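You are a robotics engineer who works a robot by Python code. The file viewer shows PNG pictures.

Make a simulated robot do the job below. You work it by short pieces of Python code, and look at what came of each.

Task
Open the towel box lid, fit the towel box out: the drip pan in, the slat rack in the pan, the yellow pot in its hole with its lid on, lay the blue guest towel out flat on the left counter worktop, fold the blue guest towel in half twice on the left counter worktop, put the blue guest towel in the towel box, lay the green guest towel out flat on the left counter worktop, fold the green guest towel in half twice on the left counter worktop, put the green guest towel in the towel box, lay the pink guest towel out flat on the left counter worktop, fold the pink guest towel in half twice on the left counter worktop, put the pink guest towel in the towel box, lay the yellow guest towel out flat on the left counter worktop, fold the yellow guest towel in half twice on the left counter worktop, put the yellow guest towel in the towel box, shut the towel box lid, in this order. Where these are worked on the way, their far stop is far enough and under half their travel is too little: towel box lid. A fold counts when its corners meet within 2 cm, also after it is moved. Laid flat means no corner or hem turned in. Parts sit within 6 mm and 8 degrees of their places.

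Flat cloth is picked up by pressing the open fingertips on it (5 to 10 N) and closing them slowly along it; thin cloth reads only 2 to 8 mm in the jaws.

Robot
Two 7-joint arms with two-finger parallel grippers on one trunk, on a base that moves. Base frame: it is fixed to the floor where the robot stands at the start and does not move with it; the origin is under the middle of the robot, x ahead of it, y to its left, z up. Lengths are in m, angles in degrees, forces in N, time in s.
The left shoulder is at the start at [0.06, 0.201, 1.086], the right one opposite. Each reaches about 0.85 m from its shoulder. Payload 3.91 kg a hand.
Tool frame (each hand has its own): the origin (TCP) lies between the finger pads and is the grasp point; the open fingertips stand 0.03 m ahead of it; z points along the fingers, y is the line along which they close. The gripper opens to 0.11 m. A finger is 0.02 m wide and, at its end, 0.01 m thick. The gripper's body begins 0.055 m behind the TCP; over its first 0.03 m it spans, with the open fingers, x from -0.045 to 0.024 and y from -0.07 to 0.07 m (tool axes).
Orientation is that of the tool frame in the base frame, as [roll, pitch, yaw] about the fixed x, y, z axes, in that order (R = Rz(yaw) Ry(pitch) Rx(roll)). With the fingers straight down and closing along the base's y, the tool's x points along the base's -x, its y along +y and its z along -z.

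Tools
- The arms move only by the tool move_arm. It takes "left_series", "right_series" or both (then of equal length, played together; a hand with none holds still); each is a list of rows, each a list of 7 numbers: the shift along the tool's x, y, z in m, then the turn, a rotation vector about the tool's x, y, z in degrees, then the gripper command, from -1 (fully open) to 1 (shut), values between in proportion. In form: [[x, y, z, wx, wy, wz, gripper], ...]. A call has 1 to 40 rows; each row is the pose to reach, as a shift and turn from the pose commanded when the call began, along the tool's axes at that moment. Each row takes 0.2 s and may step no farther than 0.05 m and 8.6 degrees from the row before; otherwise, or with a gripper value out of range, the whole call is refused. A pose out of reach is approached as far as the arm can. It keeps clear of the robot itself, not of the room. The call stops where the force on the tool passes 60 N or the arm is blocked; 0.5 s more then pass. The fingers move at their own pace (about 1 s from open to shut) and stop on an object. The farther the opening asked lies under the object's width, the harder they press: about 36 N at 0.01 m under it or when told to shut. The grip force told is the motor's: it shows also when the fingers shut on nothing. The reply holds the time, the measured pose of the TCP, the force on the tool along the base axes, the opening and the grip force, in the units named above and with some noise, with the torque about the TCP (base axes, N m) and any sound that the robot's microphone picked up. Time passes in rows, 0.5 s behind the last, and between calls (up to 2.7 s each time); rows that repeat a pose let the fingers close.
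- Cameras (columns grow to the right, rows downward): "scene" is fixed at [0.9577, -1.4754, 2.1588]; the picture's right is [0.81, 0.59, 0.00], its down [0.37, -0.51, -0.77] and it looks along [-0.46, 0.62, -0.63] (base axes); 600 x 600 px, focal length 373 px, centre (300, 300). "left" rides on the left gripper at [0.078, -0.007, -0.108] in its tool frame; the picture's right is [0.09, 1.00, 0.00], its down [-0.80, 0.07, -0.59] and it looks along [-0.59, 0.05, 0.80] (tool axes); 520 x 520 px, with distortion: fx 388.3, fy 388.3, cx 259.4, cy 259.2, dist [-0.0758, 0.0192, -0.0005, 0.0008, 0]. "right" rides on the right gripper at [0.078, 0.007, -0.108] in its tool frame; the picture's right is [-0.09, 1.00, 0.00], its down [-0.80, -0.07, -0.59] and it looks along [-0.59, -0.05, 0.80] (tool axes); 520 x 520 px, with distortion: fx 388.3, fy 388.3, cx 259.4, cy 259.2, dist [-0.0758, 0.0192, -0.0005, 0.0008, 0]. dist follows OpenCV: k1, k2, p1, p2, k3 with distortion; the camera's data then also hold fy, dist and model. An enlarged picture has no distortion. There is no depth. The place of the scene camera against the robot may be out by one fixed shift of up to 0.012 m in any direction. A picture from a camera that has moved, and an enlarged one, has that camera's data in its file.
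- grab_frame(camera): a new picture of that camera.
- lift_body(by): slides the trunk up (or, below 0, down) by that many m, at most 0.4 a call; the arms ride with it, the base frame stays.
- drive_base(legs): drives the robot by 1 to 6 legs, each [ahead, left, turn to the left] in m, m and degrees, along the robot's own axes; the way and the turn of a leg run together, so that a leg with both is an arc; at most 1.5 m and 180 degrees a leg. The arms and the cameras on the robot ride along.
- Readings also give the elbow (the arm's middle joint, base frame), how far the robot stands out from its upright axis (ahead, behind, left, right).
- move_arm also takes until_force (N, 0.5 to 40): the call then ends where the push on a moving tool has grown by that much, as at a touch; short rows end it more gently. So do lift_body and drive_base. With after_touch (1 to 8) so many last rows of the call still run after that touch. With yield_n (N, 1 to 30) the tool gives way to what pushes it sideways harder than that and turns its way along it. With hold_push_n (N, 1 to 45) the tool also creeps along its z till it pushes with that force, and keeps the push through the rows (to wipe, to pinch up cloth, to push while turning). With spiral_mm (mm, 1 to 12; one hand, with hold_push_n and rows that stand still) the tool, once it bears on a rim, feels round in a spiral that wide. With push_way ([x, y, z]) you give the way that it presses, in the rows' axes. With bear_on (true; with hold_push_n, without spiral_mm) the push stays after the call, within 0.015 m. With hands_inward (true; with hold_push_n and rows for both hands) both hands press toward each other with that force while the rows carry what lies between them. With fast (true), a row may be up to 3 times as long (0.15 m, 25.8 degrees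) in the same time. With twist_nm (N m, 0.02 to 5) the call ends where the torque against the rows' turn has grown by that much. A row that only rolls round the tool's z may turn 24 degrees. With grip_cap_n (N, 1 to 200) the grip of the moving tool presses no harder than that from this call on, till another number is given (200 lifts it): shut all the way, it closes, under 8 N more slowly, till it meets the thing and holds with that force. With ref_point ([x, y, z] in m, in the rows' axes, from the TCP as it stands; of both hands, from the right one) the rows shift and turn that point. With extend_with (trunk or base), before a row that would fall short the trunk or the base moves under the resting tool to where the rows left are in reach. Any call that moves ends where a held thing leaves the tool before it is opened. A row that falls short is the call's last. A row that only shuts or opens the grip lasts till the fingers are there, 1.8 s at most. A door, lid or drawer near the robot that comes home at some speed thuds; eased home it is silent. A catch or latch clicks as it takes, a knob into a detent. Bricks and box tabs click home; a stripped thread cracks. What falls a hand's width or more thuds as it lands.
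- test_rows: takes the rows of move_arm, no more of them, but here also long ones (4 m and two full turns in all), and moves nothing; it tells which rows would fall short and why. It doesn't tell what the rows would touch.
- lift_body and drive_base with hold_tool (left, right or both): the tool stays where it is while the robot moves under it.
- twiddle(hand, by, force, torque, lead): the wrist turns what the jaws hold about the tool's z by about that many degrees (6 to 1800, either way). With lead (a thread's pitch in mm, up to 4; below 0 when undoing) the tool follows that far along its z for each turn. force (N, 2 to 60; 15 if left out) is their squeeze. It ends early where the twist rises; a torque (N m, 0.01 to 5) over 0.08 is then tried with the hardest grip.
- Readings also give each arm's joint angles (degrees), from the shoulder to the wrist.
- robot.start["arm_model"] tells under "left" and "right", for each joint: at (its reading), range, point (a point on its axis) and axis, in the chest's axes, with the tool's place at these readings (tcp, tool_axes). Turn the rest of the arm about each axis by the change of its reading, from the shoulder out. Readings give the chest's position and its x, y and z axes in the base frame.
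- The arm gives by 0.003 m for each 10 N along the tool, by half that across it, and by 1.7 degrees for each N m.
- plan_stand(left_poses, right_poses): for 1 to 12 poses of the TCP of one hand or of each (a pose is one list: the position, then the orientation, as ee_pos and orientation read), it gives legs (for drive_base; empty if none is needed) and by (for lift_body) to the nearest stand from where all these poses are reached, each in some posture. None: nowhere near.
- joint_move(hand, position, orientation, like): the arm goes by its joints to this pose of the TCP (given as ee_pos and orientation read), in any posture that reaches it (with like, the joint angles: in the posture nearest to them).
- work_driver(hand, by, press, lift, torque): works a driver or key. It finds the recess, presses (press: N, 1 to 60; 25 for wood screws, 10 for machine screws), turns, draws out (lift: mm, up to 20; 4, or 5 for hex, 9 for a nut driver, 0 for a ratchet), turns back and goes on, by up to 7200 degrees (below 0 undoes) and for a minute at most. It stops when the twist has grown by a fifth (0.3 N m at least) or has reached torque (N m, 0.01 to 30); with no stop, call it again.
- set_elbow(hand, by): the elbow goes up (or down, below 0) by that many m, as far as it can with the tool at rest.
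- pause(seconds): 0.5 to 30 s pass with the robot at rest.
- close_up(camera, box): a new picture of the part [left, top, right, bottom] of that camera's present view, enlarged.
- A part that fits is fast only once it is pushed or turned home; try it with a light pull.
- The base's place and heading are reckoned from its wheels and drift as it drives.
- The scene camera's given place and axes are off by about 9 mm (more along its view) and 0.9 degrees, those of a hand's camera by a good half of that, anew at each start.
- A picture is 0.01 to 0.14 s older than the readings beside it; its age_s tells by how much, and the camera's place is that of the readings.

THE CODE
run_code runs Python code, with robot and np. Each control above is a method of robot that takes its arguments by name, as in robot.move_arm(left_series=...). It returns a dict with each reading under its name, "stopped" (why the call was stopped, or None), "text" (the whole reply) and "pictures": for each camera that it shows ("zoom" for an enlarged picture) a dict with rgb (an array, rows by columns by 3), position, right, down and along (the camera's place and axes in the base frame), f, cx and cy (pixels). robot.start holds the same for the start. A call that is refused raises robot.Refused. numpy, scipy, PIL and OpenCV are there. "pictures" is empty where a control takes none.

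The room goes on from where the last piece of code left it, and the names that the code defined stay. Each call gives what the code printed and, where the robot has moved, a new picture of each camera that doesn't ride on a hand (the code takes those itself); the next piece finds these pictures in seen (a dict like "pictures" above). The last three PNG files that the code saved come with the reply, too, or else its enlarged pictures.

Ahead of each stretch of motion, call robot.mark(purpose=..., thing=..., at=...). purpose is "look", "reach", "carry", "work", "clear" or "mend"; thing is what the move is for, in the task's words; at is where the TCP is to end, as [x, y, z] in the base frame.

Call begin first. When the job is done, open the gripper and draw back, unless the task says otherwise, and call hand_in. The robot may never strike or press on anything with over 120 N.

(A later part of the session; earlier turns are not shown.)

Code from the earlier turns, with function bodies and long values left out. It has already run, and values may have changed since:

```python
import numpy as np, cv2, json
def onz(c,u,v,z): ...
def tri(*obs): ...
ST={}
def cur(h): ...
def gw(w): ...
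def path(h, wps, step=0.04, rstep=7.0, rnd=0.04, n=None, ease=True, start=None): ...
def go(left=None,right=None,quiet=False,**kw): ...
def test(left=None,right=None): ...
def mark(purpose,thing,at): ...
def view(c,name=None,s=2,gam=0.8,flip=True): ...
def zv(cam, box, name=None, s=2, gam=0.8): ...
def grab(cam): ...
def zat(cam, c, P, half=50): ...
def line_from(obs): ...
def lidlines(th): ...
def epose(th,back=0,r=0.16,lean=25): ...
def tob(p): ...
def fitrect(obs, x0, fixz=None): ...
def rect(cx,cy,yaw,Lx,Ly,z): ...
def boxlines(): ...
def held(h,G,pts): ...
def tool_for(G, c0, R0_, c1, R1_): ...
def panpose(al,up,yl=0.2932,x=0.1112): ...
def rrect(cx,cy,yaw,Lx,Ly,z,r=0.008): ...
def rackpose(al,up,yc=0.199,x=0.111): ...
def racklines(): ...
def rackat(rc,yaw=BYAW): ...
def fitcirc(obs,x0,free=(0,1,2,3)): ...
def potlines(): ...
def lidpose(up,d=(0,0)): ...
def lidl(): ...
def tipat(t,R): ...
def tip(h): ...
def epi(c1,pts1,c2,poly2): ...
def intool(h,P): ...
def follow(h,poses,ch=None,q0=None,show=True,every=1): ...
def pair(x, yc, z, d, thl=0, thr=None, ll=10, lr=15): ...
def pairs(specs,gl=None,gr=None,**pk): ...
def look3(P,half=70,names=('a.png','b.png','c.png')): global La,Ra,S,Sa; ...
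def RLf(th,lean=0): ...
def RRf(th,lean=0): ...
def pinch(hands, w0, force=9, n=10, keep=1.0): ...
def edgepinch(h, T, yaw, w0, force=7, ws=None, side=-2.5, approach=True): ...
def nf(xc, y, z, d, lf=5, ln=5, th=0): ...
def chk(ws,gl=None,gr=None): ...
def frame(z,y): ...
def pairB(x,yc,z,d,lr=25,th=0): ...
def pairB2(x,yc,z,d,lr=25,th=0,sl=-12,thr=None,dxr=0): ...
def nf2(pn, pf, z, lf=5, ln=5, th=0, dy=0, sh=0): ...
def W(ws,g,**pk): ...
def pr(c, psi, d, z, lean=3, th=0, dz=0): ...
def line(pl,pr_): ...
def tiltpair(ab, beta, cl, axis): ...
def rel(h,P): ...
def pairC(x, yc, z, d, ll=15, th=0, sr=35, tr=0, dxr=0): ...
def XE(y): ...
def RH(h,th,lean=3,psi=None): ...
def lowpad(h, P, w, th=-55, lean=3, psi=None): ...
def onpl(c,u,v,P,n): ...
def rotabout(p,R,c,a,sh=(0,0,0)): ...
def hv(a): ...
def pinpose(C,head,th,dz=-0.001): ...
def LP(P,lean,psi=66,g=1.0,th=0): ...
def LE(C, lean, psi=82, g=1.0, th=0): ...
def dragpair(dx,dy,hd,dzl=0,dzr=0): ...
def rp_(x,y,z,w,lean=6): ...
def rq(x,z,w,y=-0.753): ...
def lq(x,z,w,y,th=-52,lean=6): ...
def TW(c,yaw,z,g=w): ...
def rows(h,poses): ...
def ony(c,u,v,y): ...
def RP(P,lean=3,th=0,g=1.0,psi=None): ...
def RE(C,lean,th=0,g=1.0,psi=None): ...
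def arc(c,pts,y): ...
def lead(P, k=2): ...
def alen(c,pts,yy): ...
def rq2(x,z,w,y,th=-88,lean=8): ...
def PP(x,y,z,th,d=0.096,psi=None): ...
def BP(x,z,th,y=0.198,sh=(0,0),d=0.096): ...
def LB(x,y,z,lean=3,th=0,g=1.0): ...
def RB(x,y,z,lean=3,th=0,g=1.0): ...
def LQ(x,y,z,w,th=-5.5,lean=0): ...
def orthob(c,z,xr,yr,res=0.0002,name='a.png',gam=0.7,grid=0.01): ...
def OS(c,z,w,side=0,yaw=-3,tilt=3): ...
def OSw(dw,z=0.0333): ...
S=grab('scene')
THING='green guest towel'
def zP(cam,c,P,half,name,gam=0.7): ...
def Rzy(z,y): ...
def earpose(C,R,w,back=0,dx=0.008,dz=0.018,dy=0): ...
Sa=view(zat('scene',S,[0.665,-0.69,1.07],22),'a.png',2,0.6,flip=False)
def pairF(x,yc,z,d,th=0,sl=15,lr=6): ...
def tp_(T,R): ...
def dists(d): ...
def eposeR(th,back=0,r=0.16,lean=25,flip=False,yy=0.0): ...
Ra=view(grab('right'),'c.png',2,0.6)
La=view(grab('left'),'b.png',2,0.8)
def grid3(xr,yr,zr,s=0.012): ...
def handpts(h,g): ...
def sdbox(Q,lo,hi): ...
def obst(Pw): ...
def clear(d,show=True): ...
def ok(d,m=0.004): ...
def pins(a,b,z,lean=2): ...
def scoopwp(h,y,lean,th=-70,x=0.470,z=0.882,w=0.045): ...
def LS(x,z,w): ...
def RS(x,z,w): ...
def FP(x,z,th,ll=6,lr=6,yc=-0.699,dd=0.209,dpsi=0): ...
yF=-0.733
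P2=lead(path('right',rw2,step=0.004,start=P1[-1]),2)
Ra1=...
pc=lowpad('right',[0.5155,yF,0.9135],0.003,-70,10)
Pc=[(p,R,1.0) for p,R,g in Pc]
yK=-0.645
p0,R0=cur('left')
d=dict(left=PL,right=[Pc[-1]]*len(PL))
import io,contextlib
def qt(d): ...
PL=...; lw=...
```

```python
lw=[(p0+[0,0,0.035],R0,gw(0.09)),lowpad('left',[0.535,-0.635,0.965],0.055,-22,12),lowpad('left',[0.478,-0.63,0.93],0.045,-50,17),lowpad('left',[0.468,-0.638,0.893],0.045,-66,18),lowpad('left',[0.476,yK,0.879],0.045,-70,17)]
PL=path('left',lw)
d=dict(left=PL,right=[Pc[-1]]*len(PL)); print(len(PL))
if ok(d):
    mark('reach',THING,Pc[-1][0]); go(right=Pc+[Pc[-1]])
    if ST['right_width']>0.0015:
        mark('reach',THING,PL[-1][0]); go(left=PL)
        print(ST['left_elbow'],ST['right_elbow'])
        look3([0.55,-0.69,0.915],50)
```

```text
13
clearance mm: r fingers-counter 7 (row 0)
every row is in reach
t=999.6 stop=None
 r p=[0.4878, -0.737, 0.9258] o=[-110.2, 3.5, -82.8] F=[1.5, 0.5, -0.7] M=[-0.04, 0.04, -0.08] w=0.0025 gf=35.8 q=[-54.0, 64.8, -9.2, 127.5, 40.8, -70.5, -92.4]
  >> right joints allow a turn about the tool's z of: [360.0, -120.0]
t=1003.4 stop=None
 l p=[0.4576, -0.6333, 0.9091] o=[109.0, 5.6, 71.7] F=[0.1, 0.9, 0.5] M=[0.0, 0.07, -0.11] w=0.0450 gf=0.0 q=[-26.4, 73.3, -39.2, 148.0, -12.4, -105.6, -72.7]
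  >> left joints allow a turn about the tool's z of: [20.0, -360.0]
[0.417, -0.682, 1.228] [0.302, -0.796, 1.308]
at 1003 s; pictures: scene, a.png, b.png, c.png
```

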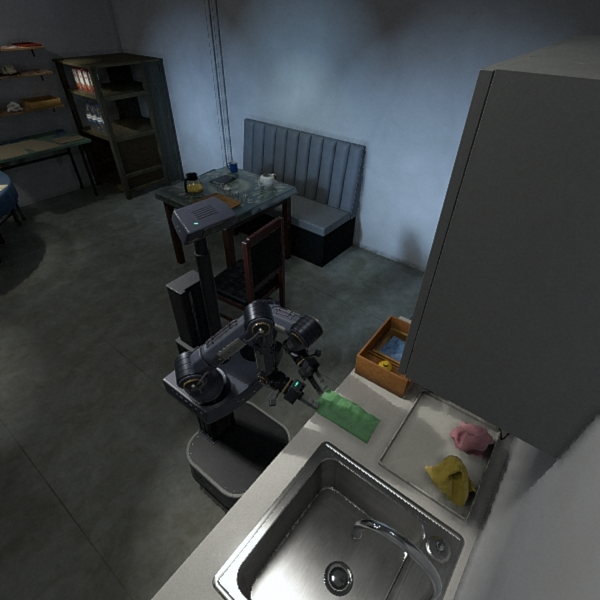

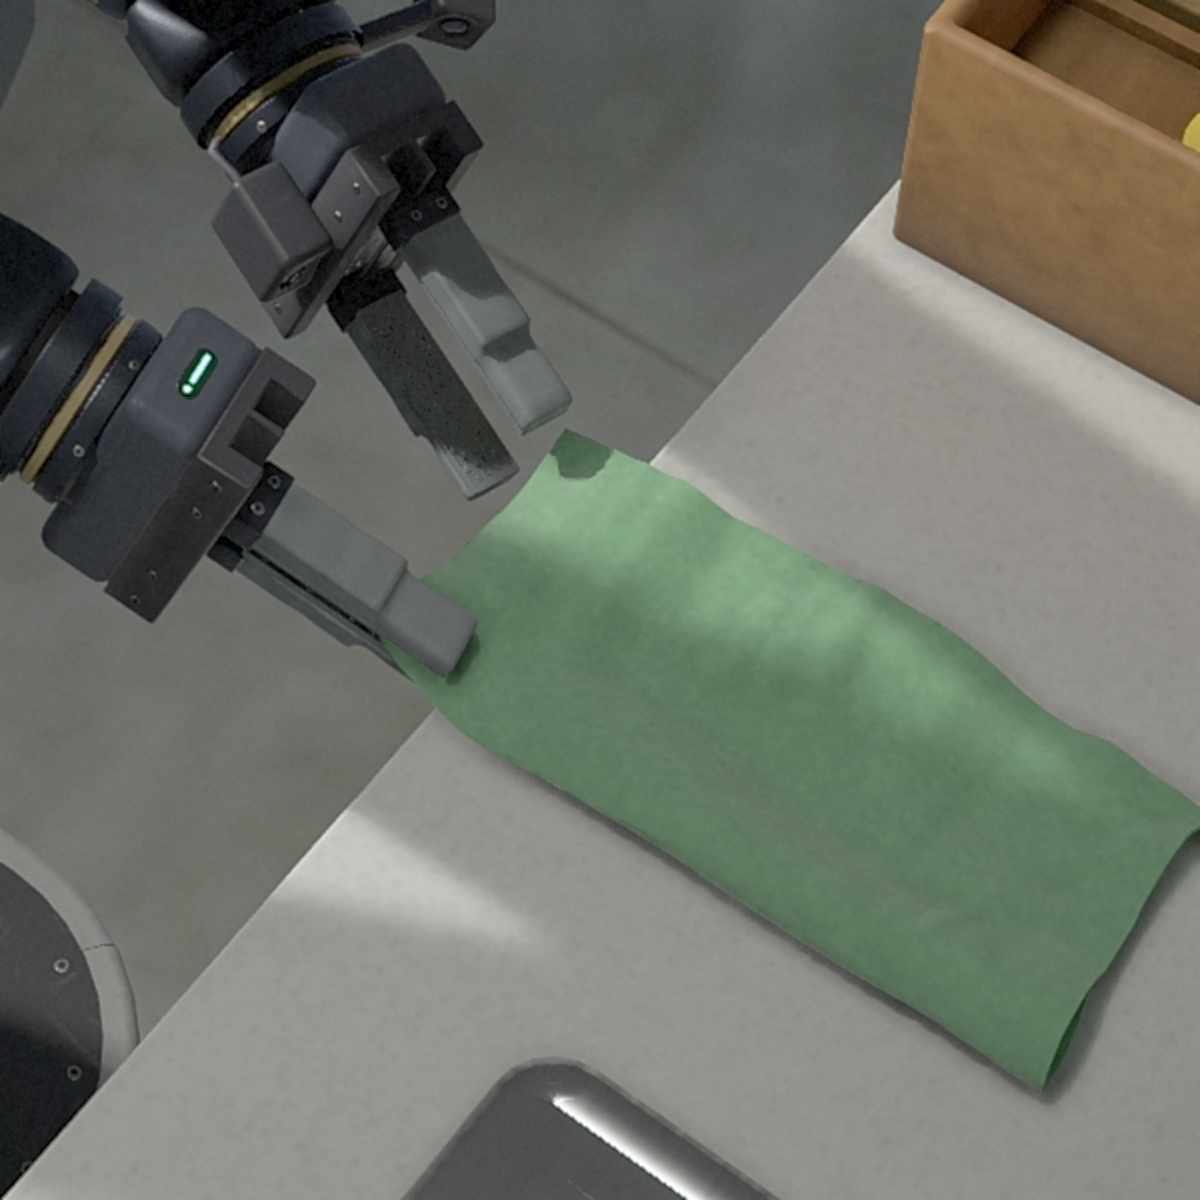

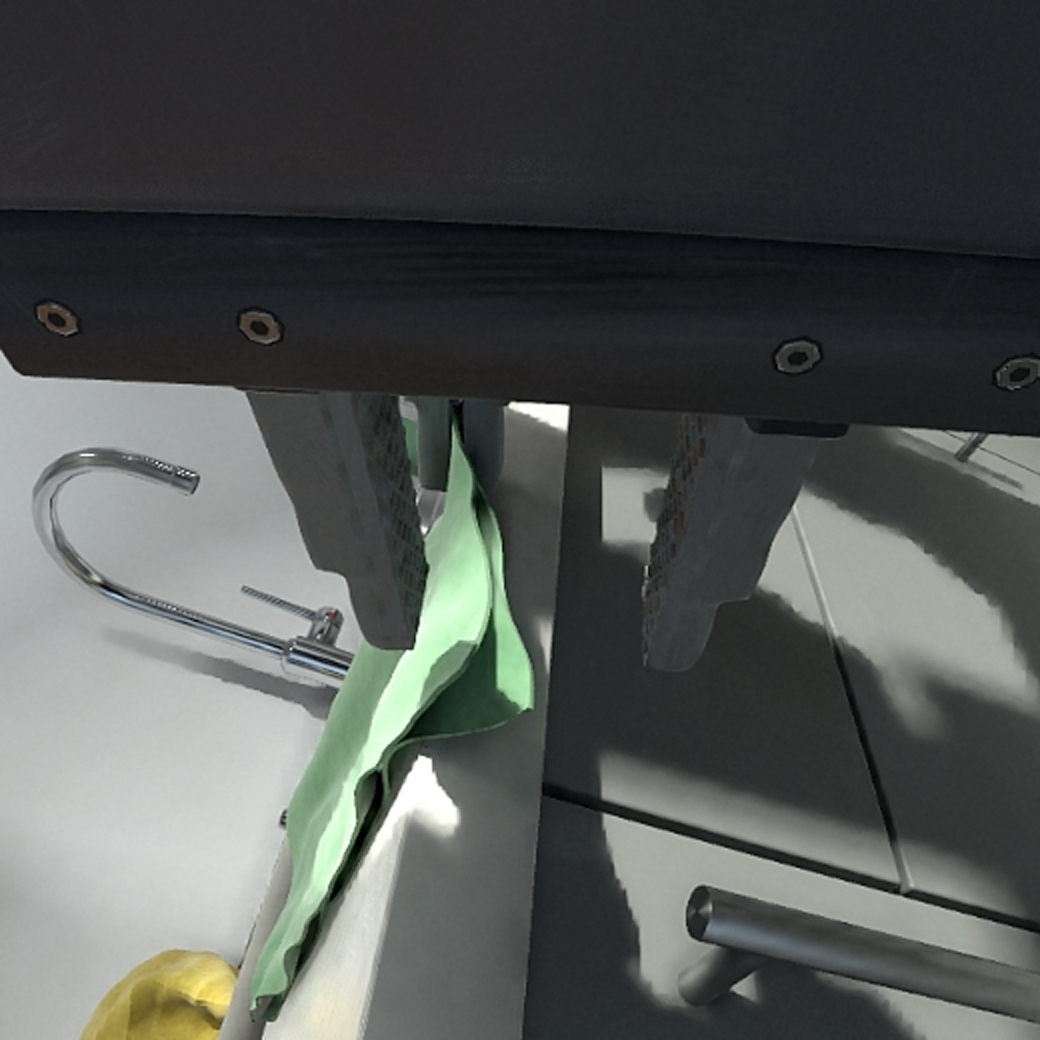

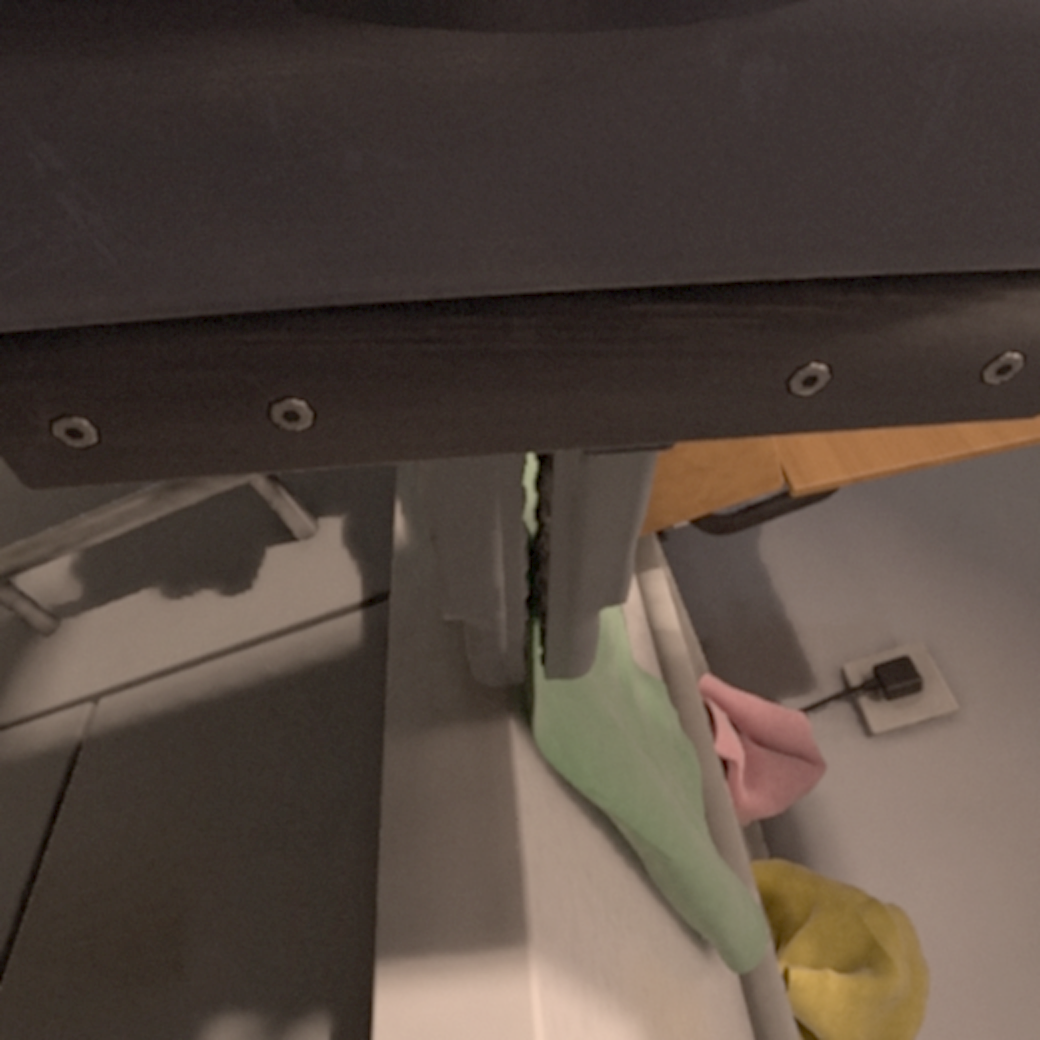

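```python
print('Ktop',tri((Sa,567,430),(La,477,643)))
for y in (-0.628,-0.633,-0.638): print(y,ony(La,477,643,y).round(4),ony(La,532,710,y).round(4))
La0=La
P1=path('left',[lowpad('left',[0.515,yK,0.877],0.045,-70,16)],step=0.012)
d=dict(left=P1,right=[cur('right')+(1.0,)]*len(P1))
if ok(d):
    mark('reach',THING,P1[-1][0]); go(left=P1)
    La1=view(grab('left'),'a.png',2,0.9)
```

```text
Ktop (array([ 0.4978, -0.6398,  0.9082]), [0.0043, 0.0043])
-0.628 [ 0.4807 -0.628   0.9107] [ 0.4931 -0.628   0.8947]
-0.633 [ 0.4855 -0.633   0.9096] [ 0.4984 -0.633   0.8928]
-0.638 [ 0.4902 -0.638   0.9085] [ 0.5038 -0.638   0.891 ]
clearance mm: l fingers-counter 8 (row 4), r fingers-counter 7 (row 0)
every row is in reach
t=1004.6 stop=None
 l p=[0.4968, -0.6342, 0.9073] o=[109.0, 5.8, 72.2] F=[0.1, 0.4, 0.3] M=[0.0, 0.04, -0.06] w=0.0450 gf=0.1 q=[-28.3, 69.3, -40.9, 141.9, -13.4, -95.3, -70.4]
  >> left joints allow a turn about the tool's z of: [20.0, -360.0]
at 1005 s; pictures: scene, a.png
```

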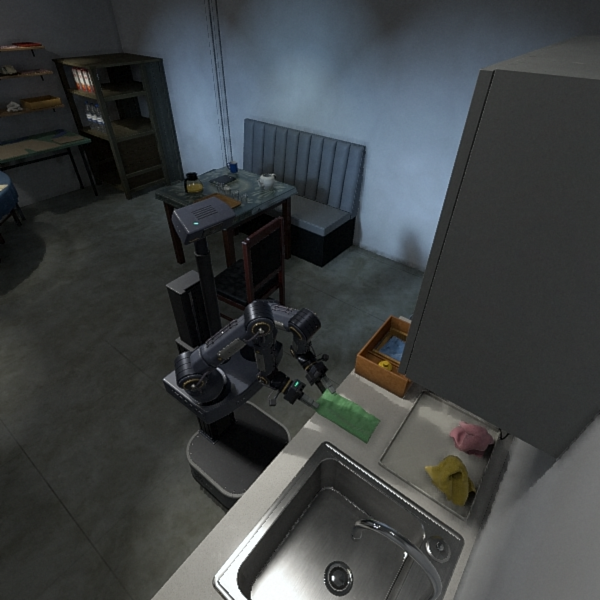

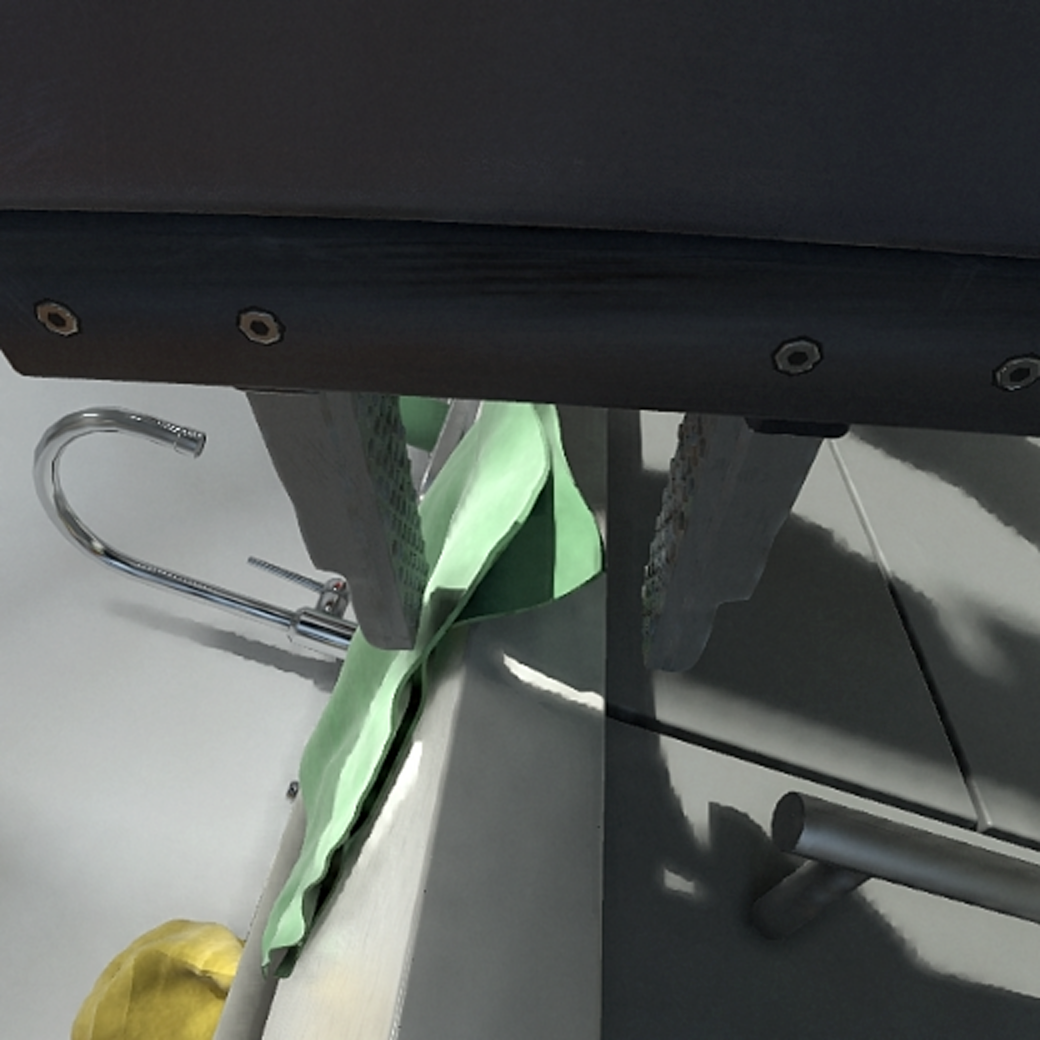

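```python
print('top',tri((La0,477,643),(La1,522,520)),'bot',tri((La0,532,710),(La1,602,572)))
print('far',tri((La0,252,1002),(La1,262,966)),tri((La0,272,1021),(La1,285,978)))
lw2=[lowpad('left',[0.517,yK,0.897],0.030,-70,16),lowpad('left',[0.517,yK,0.909],0.013,-70,16)]
P2=lead(path('left',lw2,step=0.004),2)
go(left=P2)
La2=view(grab('left'),'a.png',2,0.9)
Lz=zv('left',(380,400,700,720),'b.png',2,0.9)
```

```text
top (array([ 0.5145, -0.6637,  0.9038]), [0.0009, 0.0009]) bot (array([ 0.4981, -0.6328,  0.8933]), [0.0004, 0.0004])
far (array([ 0.8226, -0.6881,  0.917 ]), [0.0001, 0.0001]) (array([ 0.7312, -0.6491,  0.9108]), [0.0002, 0.0002])
t=1006.1 stop=None
 l p=[0.4933, -0.6339, 0.9239] o=[109.4, 5.4, 72.4] F=[0.1, 0.5, 0.4] M=[0.0, 0.05, -0.07] w=0.0130 gf=0.1 q=[-30.7, 65.5, -42.6, 144.1, -14.2, -92.9, -70.4]
  >> left joints allow a turn about the tool's z of: [10.0, -360.0]
at 1006 s; pictures: scene, a.png, b.png
```

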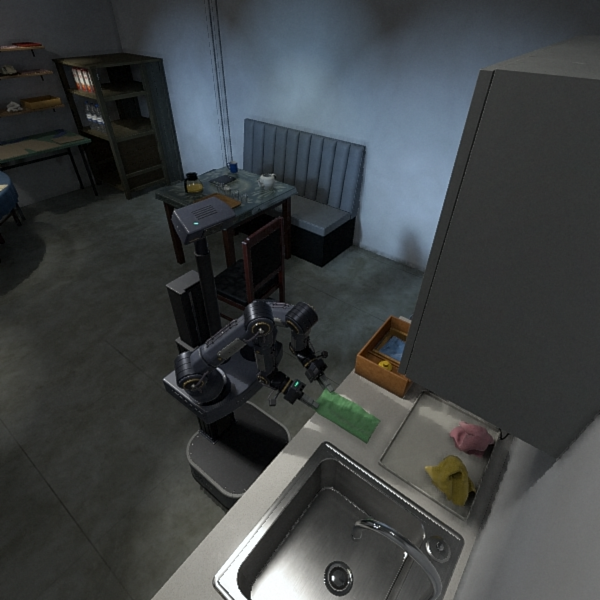

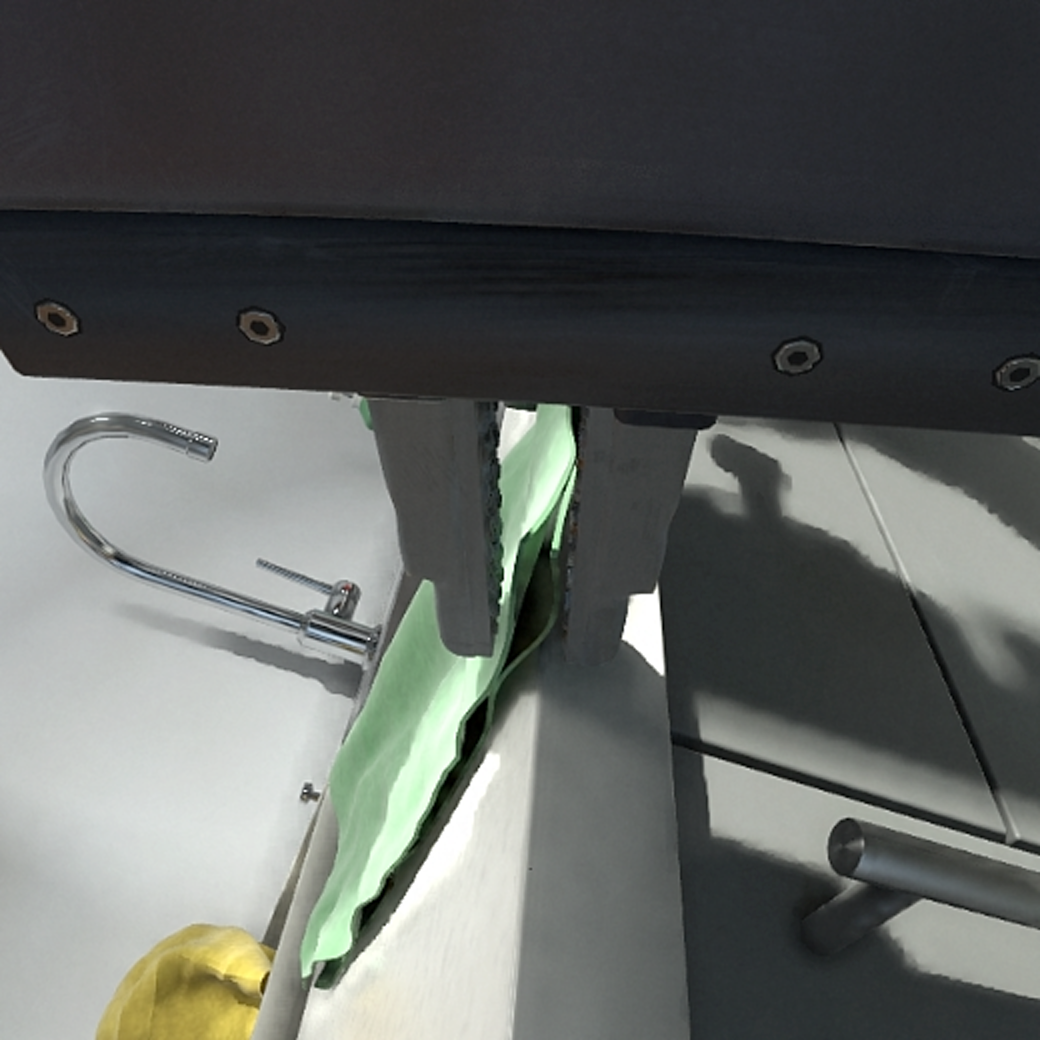

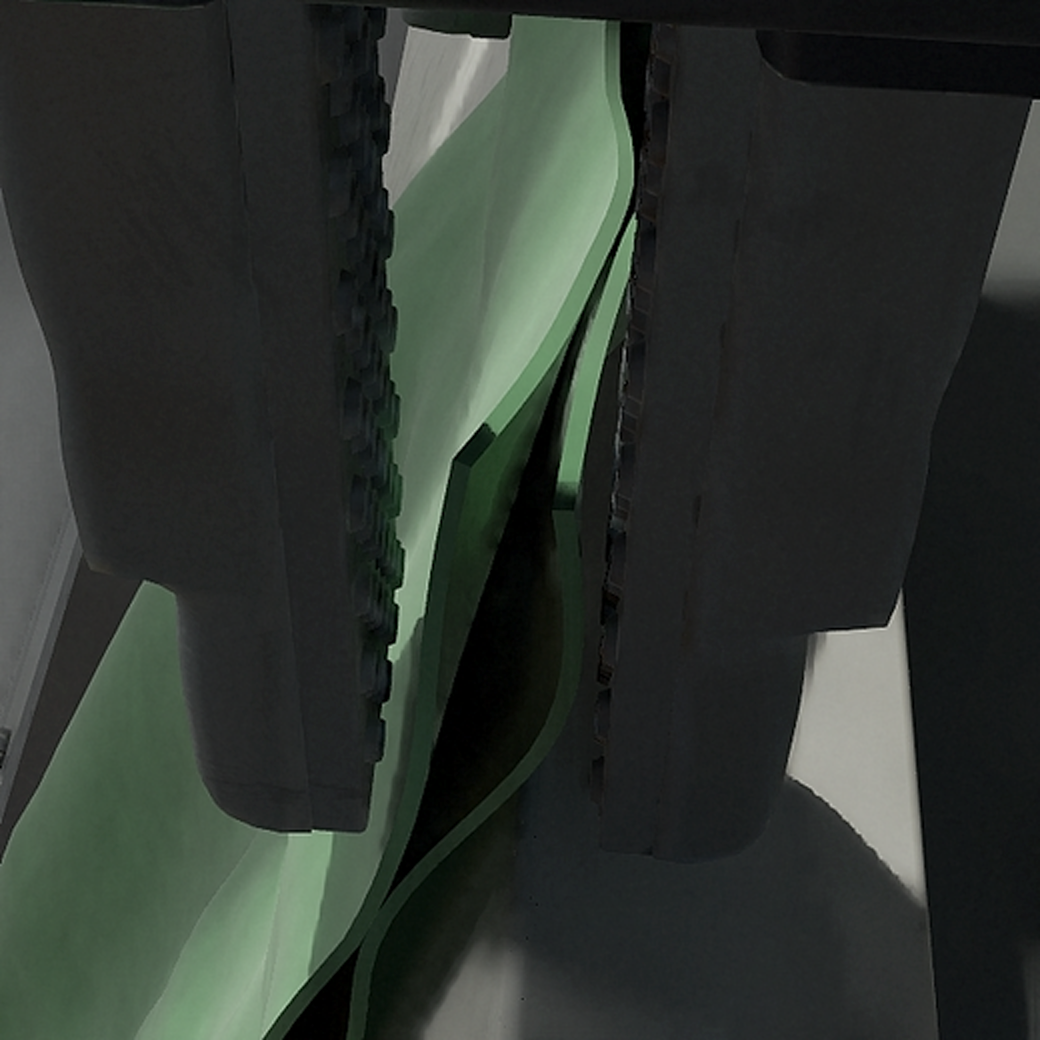

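```python
pc=lowpad('left',[0.5185,yK,0.9135],0.003,-70,16)
Pc=[(p,R,1.0) for p,R,g in path('left',[(pc[0],pc[1],1.0)],n=3)]
go(left=Pc+[Pc[-1]])
print(tip('left'),tip('right'),np.linalg.norm(tip('left')-tip('right')))
def F2(x,z,th,ll=11,lr=10,yc=-0.6905,dd=0.087,dpsi=0): return FP(x,z,th,ll,lr,yc,dd,dpsi)
d=W([F2(0.514,0.938,-52,14,10),F2(0.522,0.98,-30,12,10),F2(0.532,1.016,-12)],1.0,step=0.014,rstep=5.5)
print(len(d['left']),dists(d))
if ST['left_width']>0.0015 and ok(d):
    mark('work',THING,d['left'][-1][0]); go(**d)
    look3([0.60,-0.69,0.94],55)
```

```text
t=1007.8 stop=None
 l p=[0.4936, -0.6342, 0.9245] o=[109.5, 5.5, 72.5] F=[0.1, 0.5, 0.4] M=[0.01, 0.07, -0.07] w=0.0029 gf=36.3 q=[-30.8, 65.2, -42.7, 144.1, -14.3, -92.4, -70.3]
  >> left joints allow a turn about the tool's z of: [10.0, -360.0]
[ 0.5203 -0.6436  0.9145] [ 0.5157 -0.7328  0.9155] 0.08926740102105345
12 [0.088, 0.088, 0.087, 0.087, 0.087, 0.087, 0.087, 0.087, 0.087, 0.087, 0.087, 0.087]
clearance mm: l fingers-counter 8 (row 0), r fingers-counter 8 (row 0)
every row is in reach
t=1012.3 stop=None
 l p=[0.5285, -0.6394, 1.0437] o=[167.7, 10.8, 85.2] F=[0.1, 0.0, 0.4] M=[0.0, -0.02, 0.01] w=0.0029 gf=36.2 q=[0.2, 19.0, 13.4, 106.8, -21.3, 46.6, -67.8]
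 r p=[0.5241, -0.7383, 1.0453] o=[-168.0, 9.9, -90.2] F=[0.5, 0.8, -0.5] M=[-0.12, 0.05, -0.03] w=0.0025 gf=36.1 q=[-70.8, 48.2, -54.3, 94.2, 30.6, 50.5, -82.4]
  >> left joints allow a turn about the tool's z of: [140.0, -290.0] | right joints allow a turn about the tool's z of: [280.0, -150.0]
at 1012 s; pictures: scene, a.png, b.png, c.png
```

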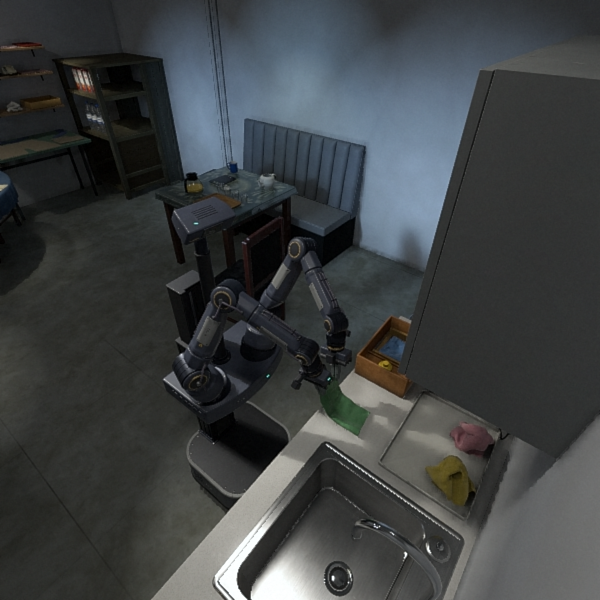

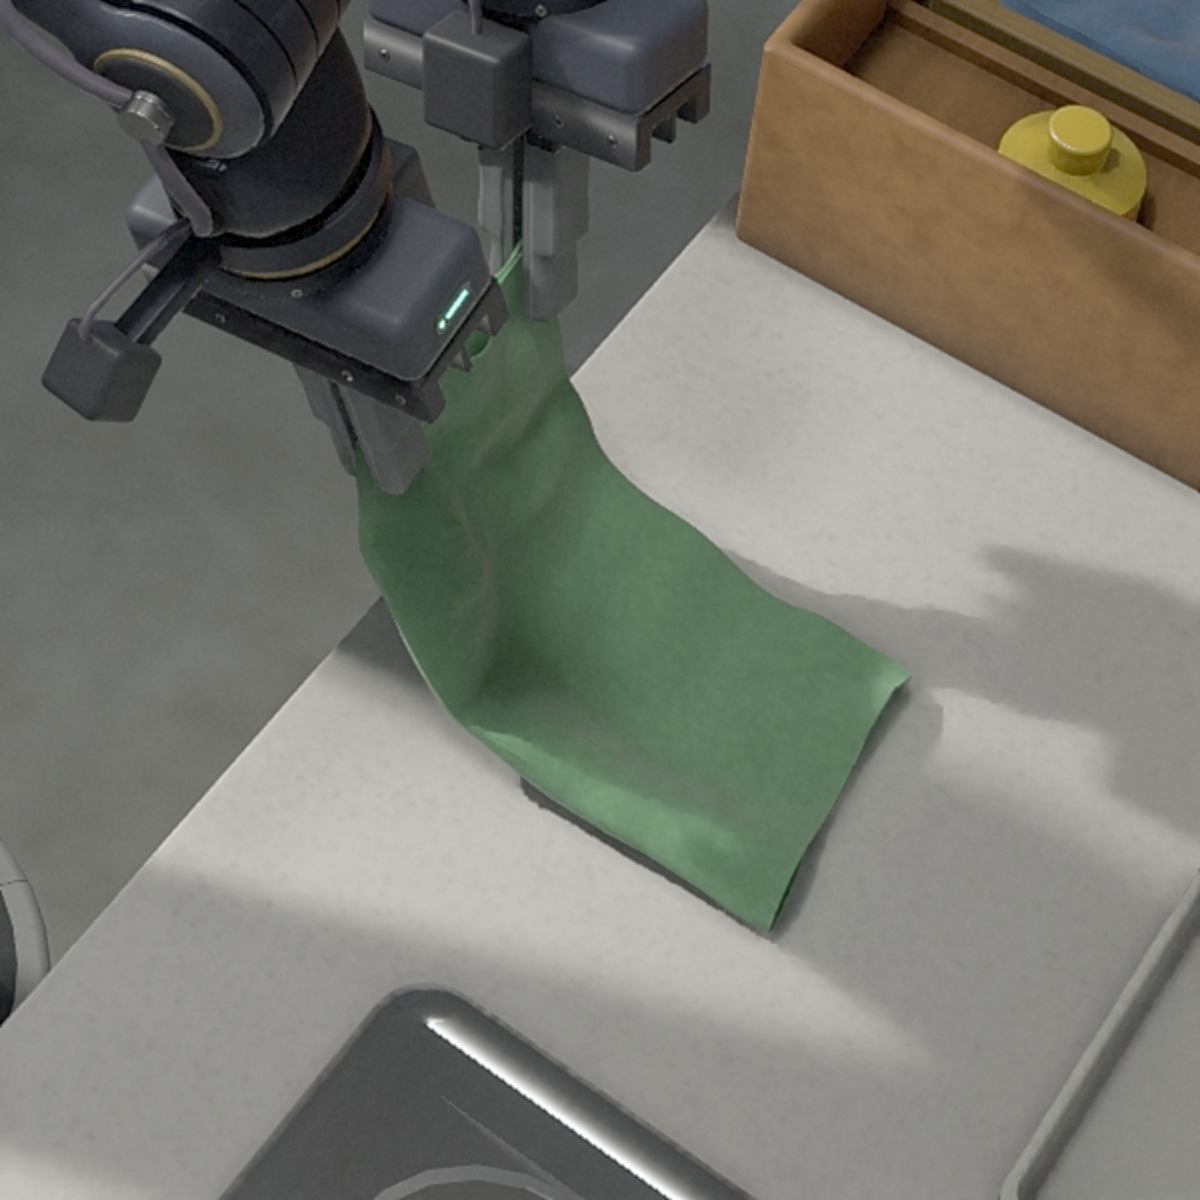

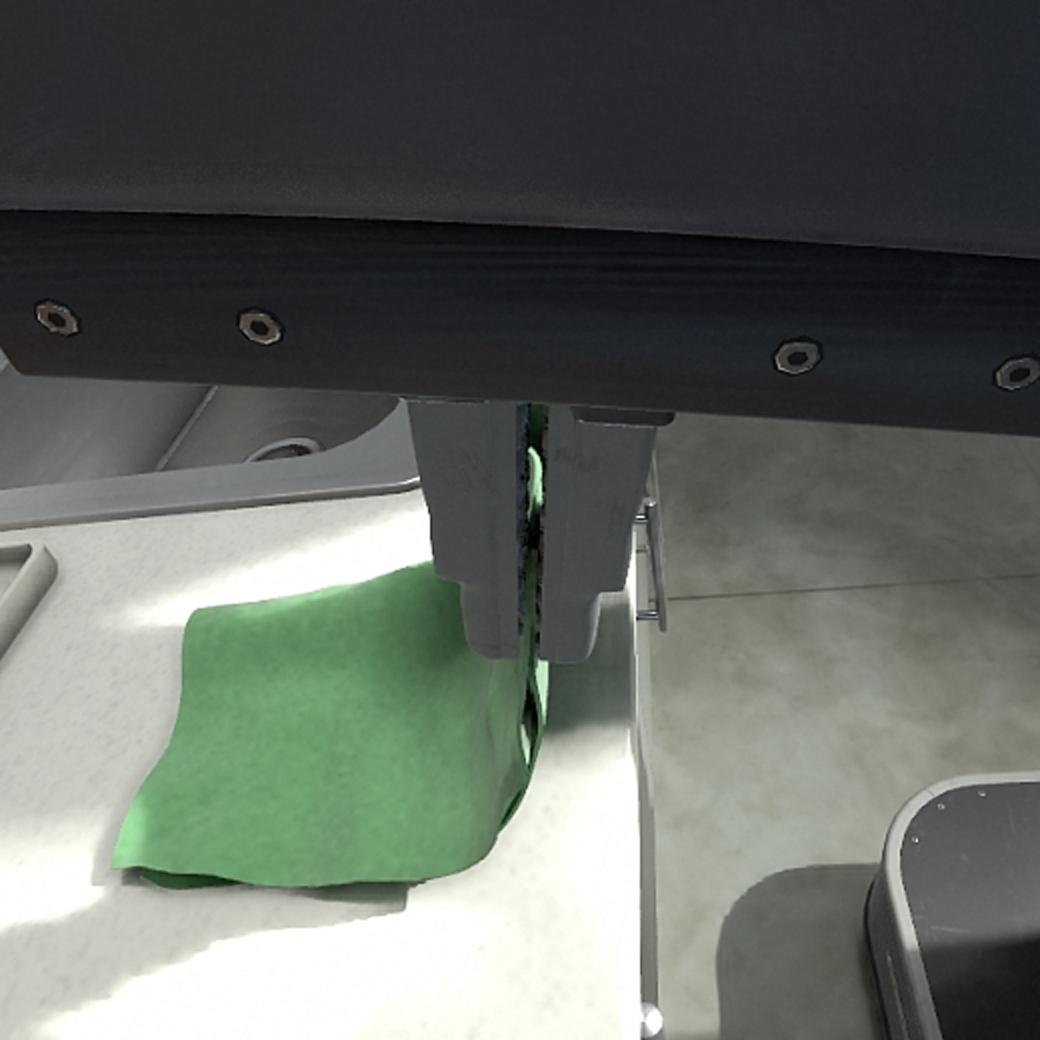

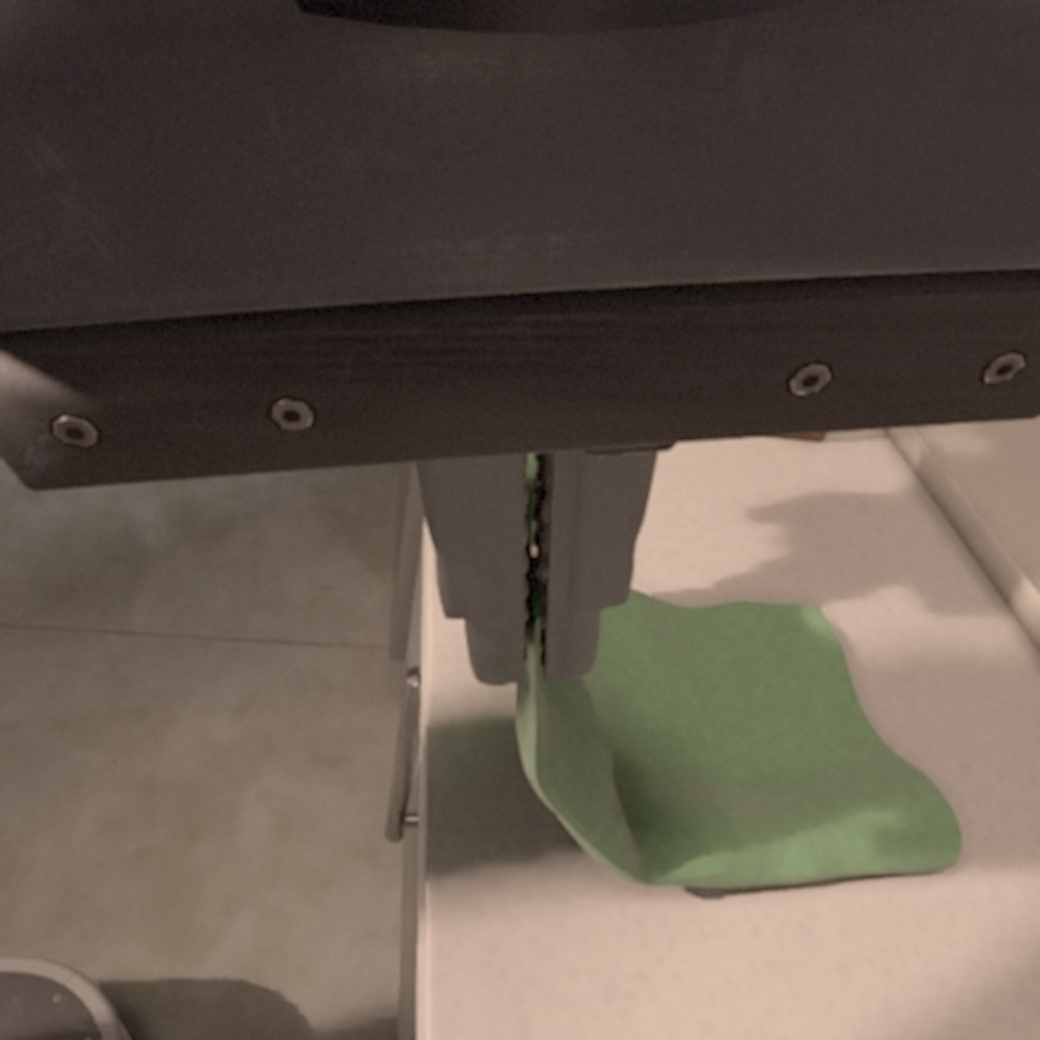

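```python
print('C',tri((La,112,866),(Ra,820,606)),tri((La,112,866),(Ra,820,606),(Sa,910,678)))
print('Ffar',tri((La,190,611),(Ra,950,868)),tri((La,190,611),(Ra,950,868),(Sa,772,931)))
Lz=zv('left',(80,640,580,1040),'a.png',2,1.0)
Lz2=zv('left',(90,780,290,980),'b.png',2,1.0)
print('kink',onz(Ra,645,882,0.93),onz(Ra,645,882,0.92),tri((Ra,645,882),(Sa,462,722)))
```

```text
C (array([ 0.6882, -0.6393,  0.9219]), [0.0014, 0.0014]) (array([ 0.694 , -0.6387,  0.9169]), [0.0041, 0.0036, 0.0038])
Ffar (array([ 0.698 , -0.7491,  0.9178]), [0.0043, 0.0043]) (array([ 0.703 , -0.7501,  0.9136]), [0.0045, 0.0058, 0.0029])
kink [ 0.5789 -0.7509  0.93  ] [ 0.583  -0.7471  0.92  ] (array([ 0.5825, -0.7482,  0.9203]), [0.0009, 0.0009])
at 1012 s; pictures: a.png, b.png
```

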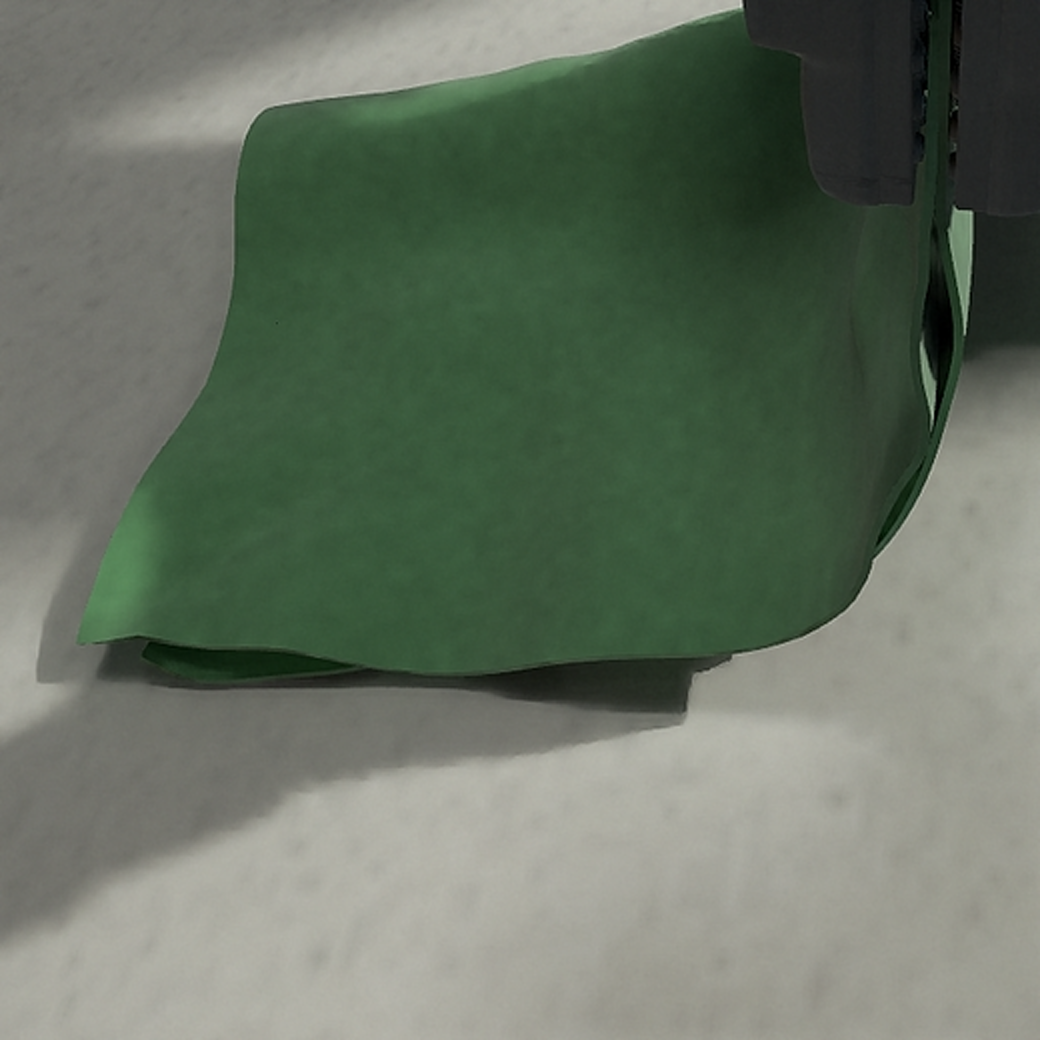

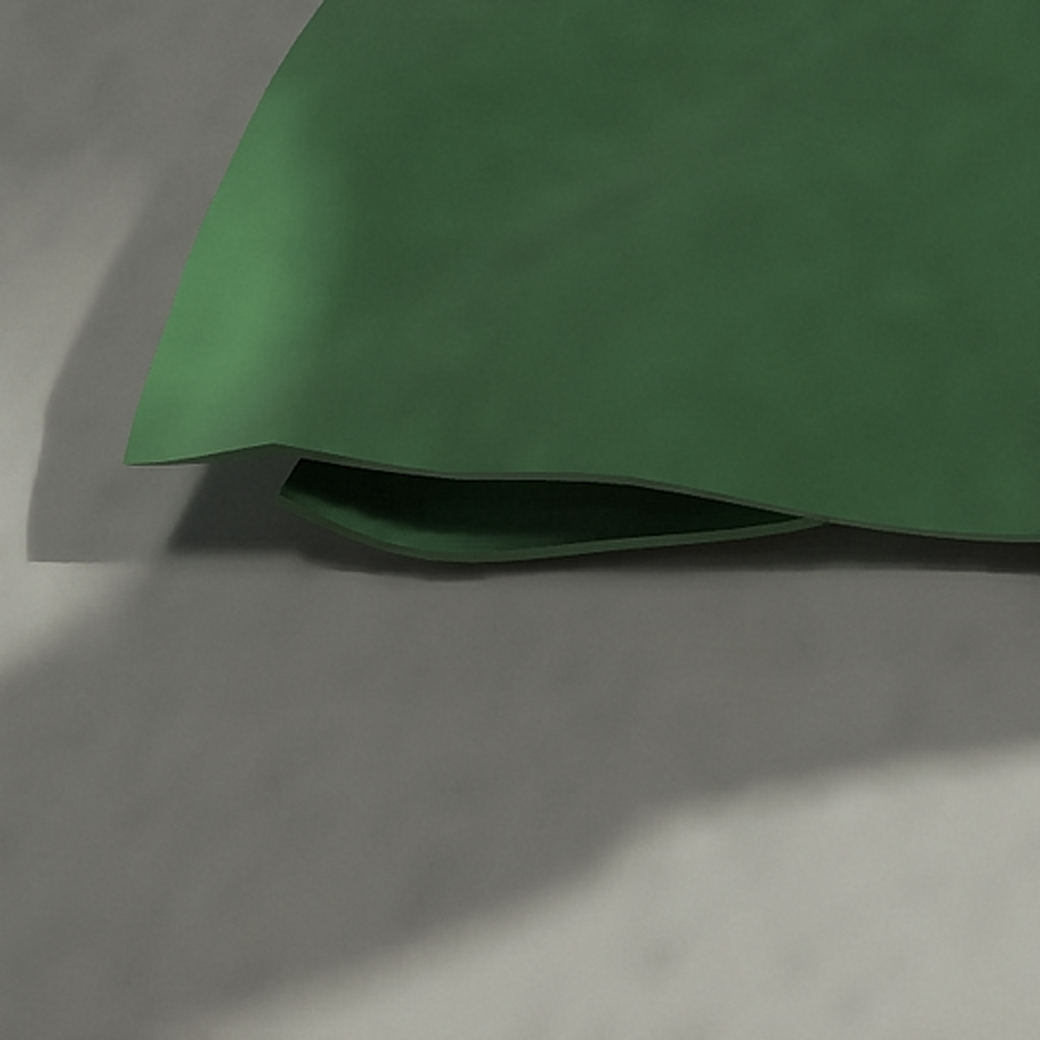

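```python
d=W([F2(0.56,1.018,0,yc=-0.690),F2(0.593,1.003,9,yc=-0.690),F2(0.622,0.976,15,yc=-0.690)],1.0,step=0.012,rstep=5)
d2=W([F2(0.56,1.018,0,yc=-0.690),F2(0.593,1.003,9,yc=-0.690),F2(0.622,0.976,15,yc=-0.690),F2(0.645,0.95,17,yc=-0.690),F2(0.66,0.933,18,yc=-0.690)],1.0,step=0.012,rstep=5)
ok(d2)
if ok(d):
    mark('work',THING,d['left'][-1][0]); go(**d)
    look3([0.63,-0.69,0.94],45)
```

```text
clearance mm: l fingers-counter 21 (row 15), r fingers-counter 21 (row 15)
every row is in reach
clearance mm: all over 25
every row is in reach
t=1015.2 stop=None
 l p=[0.6324, -0.6435, 1.0031] o=[-164.8, 10.5, 90.2] F=[-0.3, -0.2, 0.5] M=[0.03, -0.11, 0.01] w=0.0029 gf=36.2 q=[0.0, 51.8, 11.9, 59.6, -15.7, 85.7, -74.3]
 r p=[0.6279, -0.7419, 1.0042] o=[164.6, 9.9, -94.9] F=[-0.2, 1.0, -0.3] M=[-0.14, -0.02, 0.03] w=0.0025 gf=36.1 q=[-37.8, 71.0, -43.8, 44.0, 35.5, 92.1, -77.3]
  >> left joints allow a turn about the tool's z of: [110.0, -270.0] | right joints allow a turn about the tool's z of: [250.0, -100.0]
at 1015 s; pictures: scene, a.png, b.png, c.png
```

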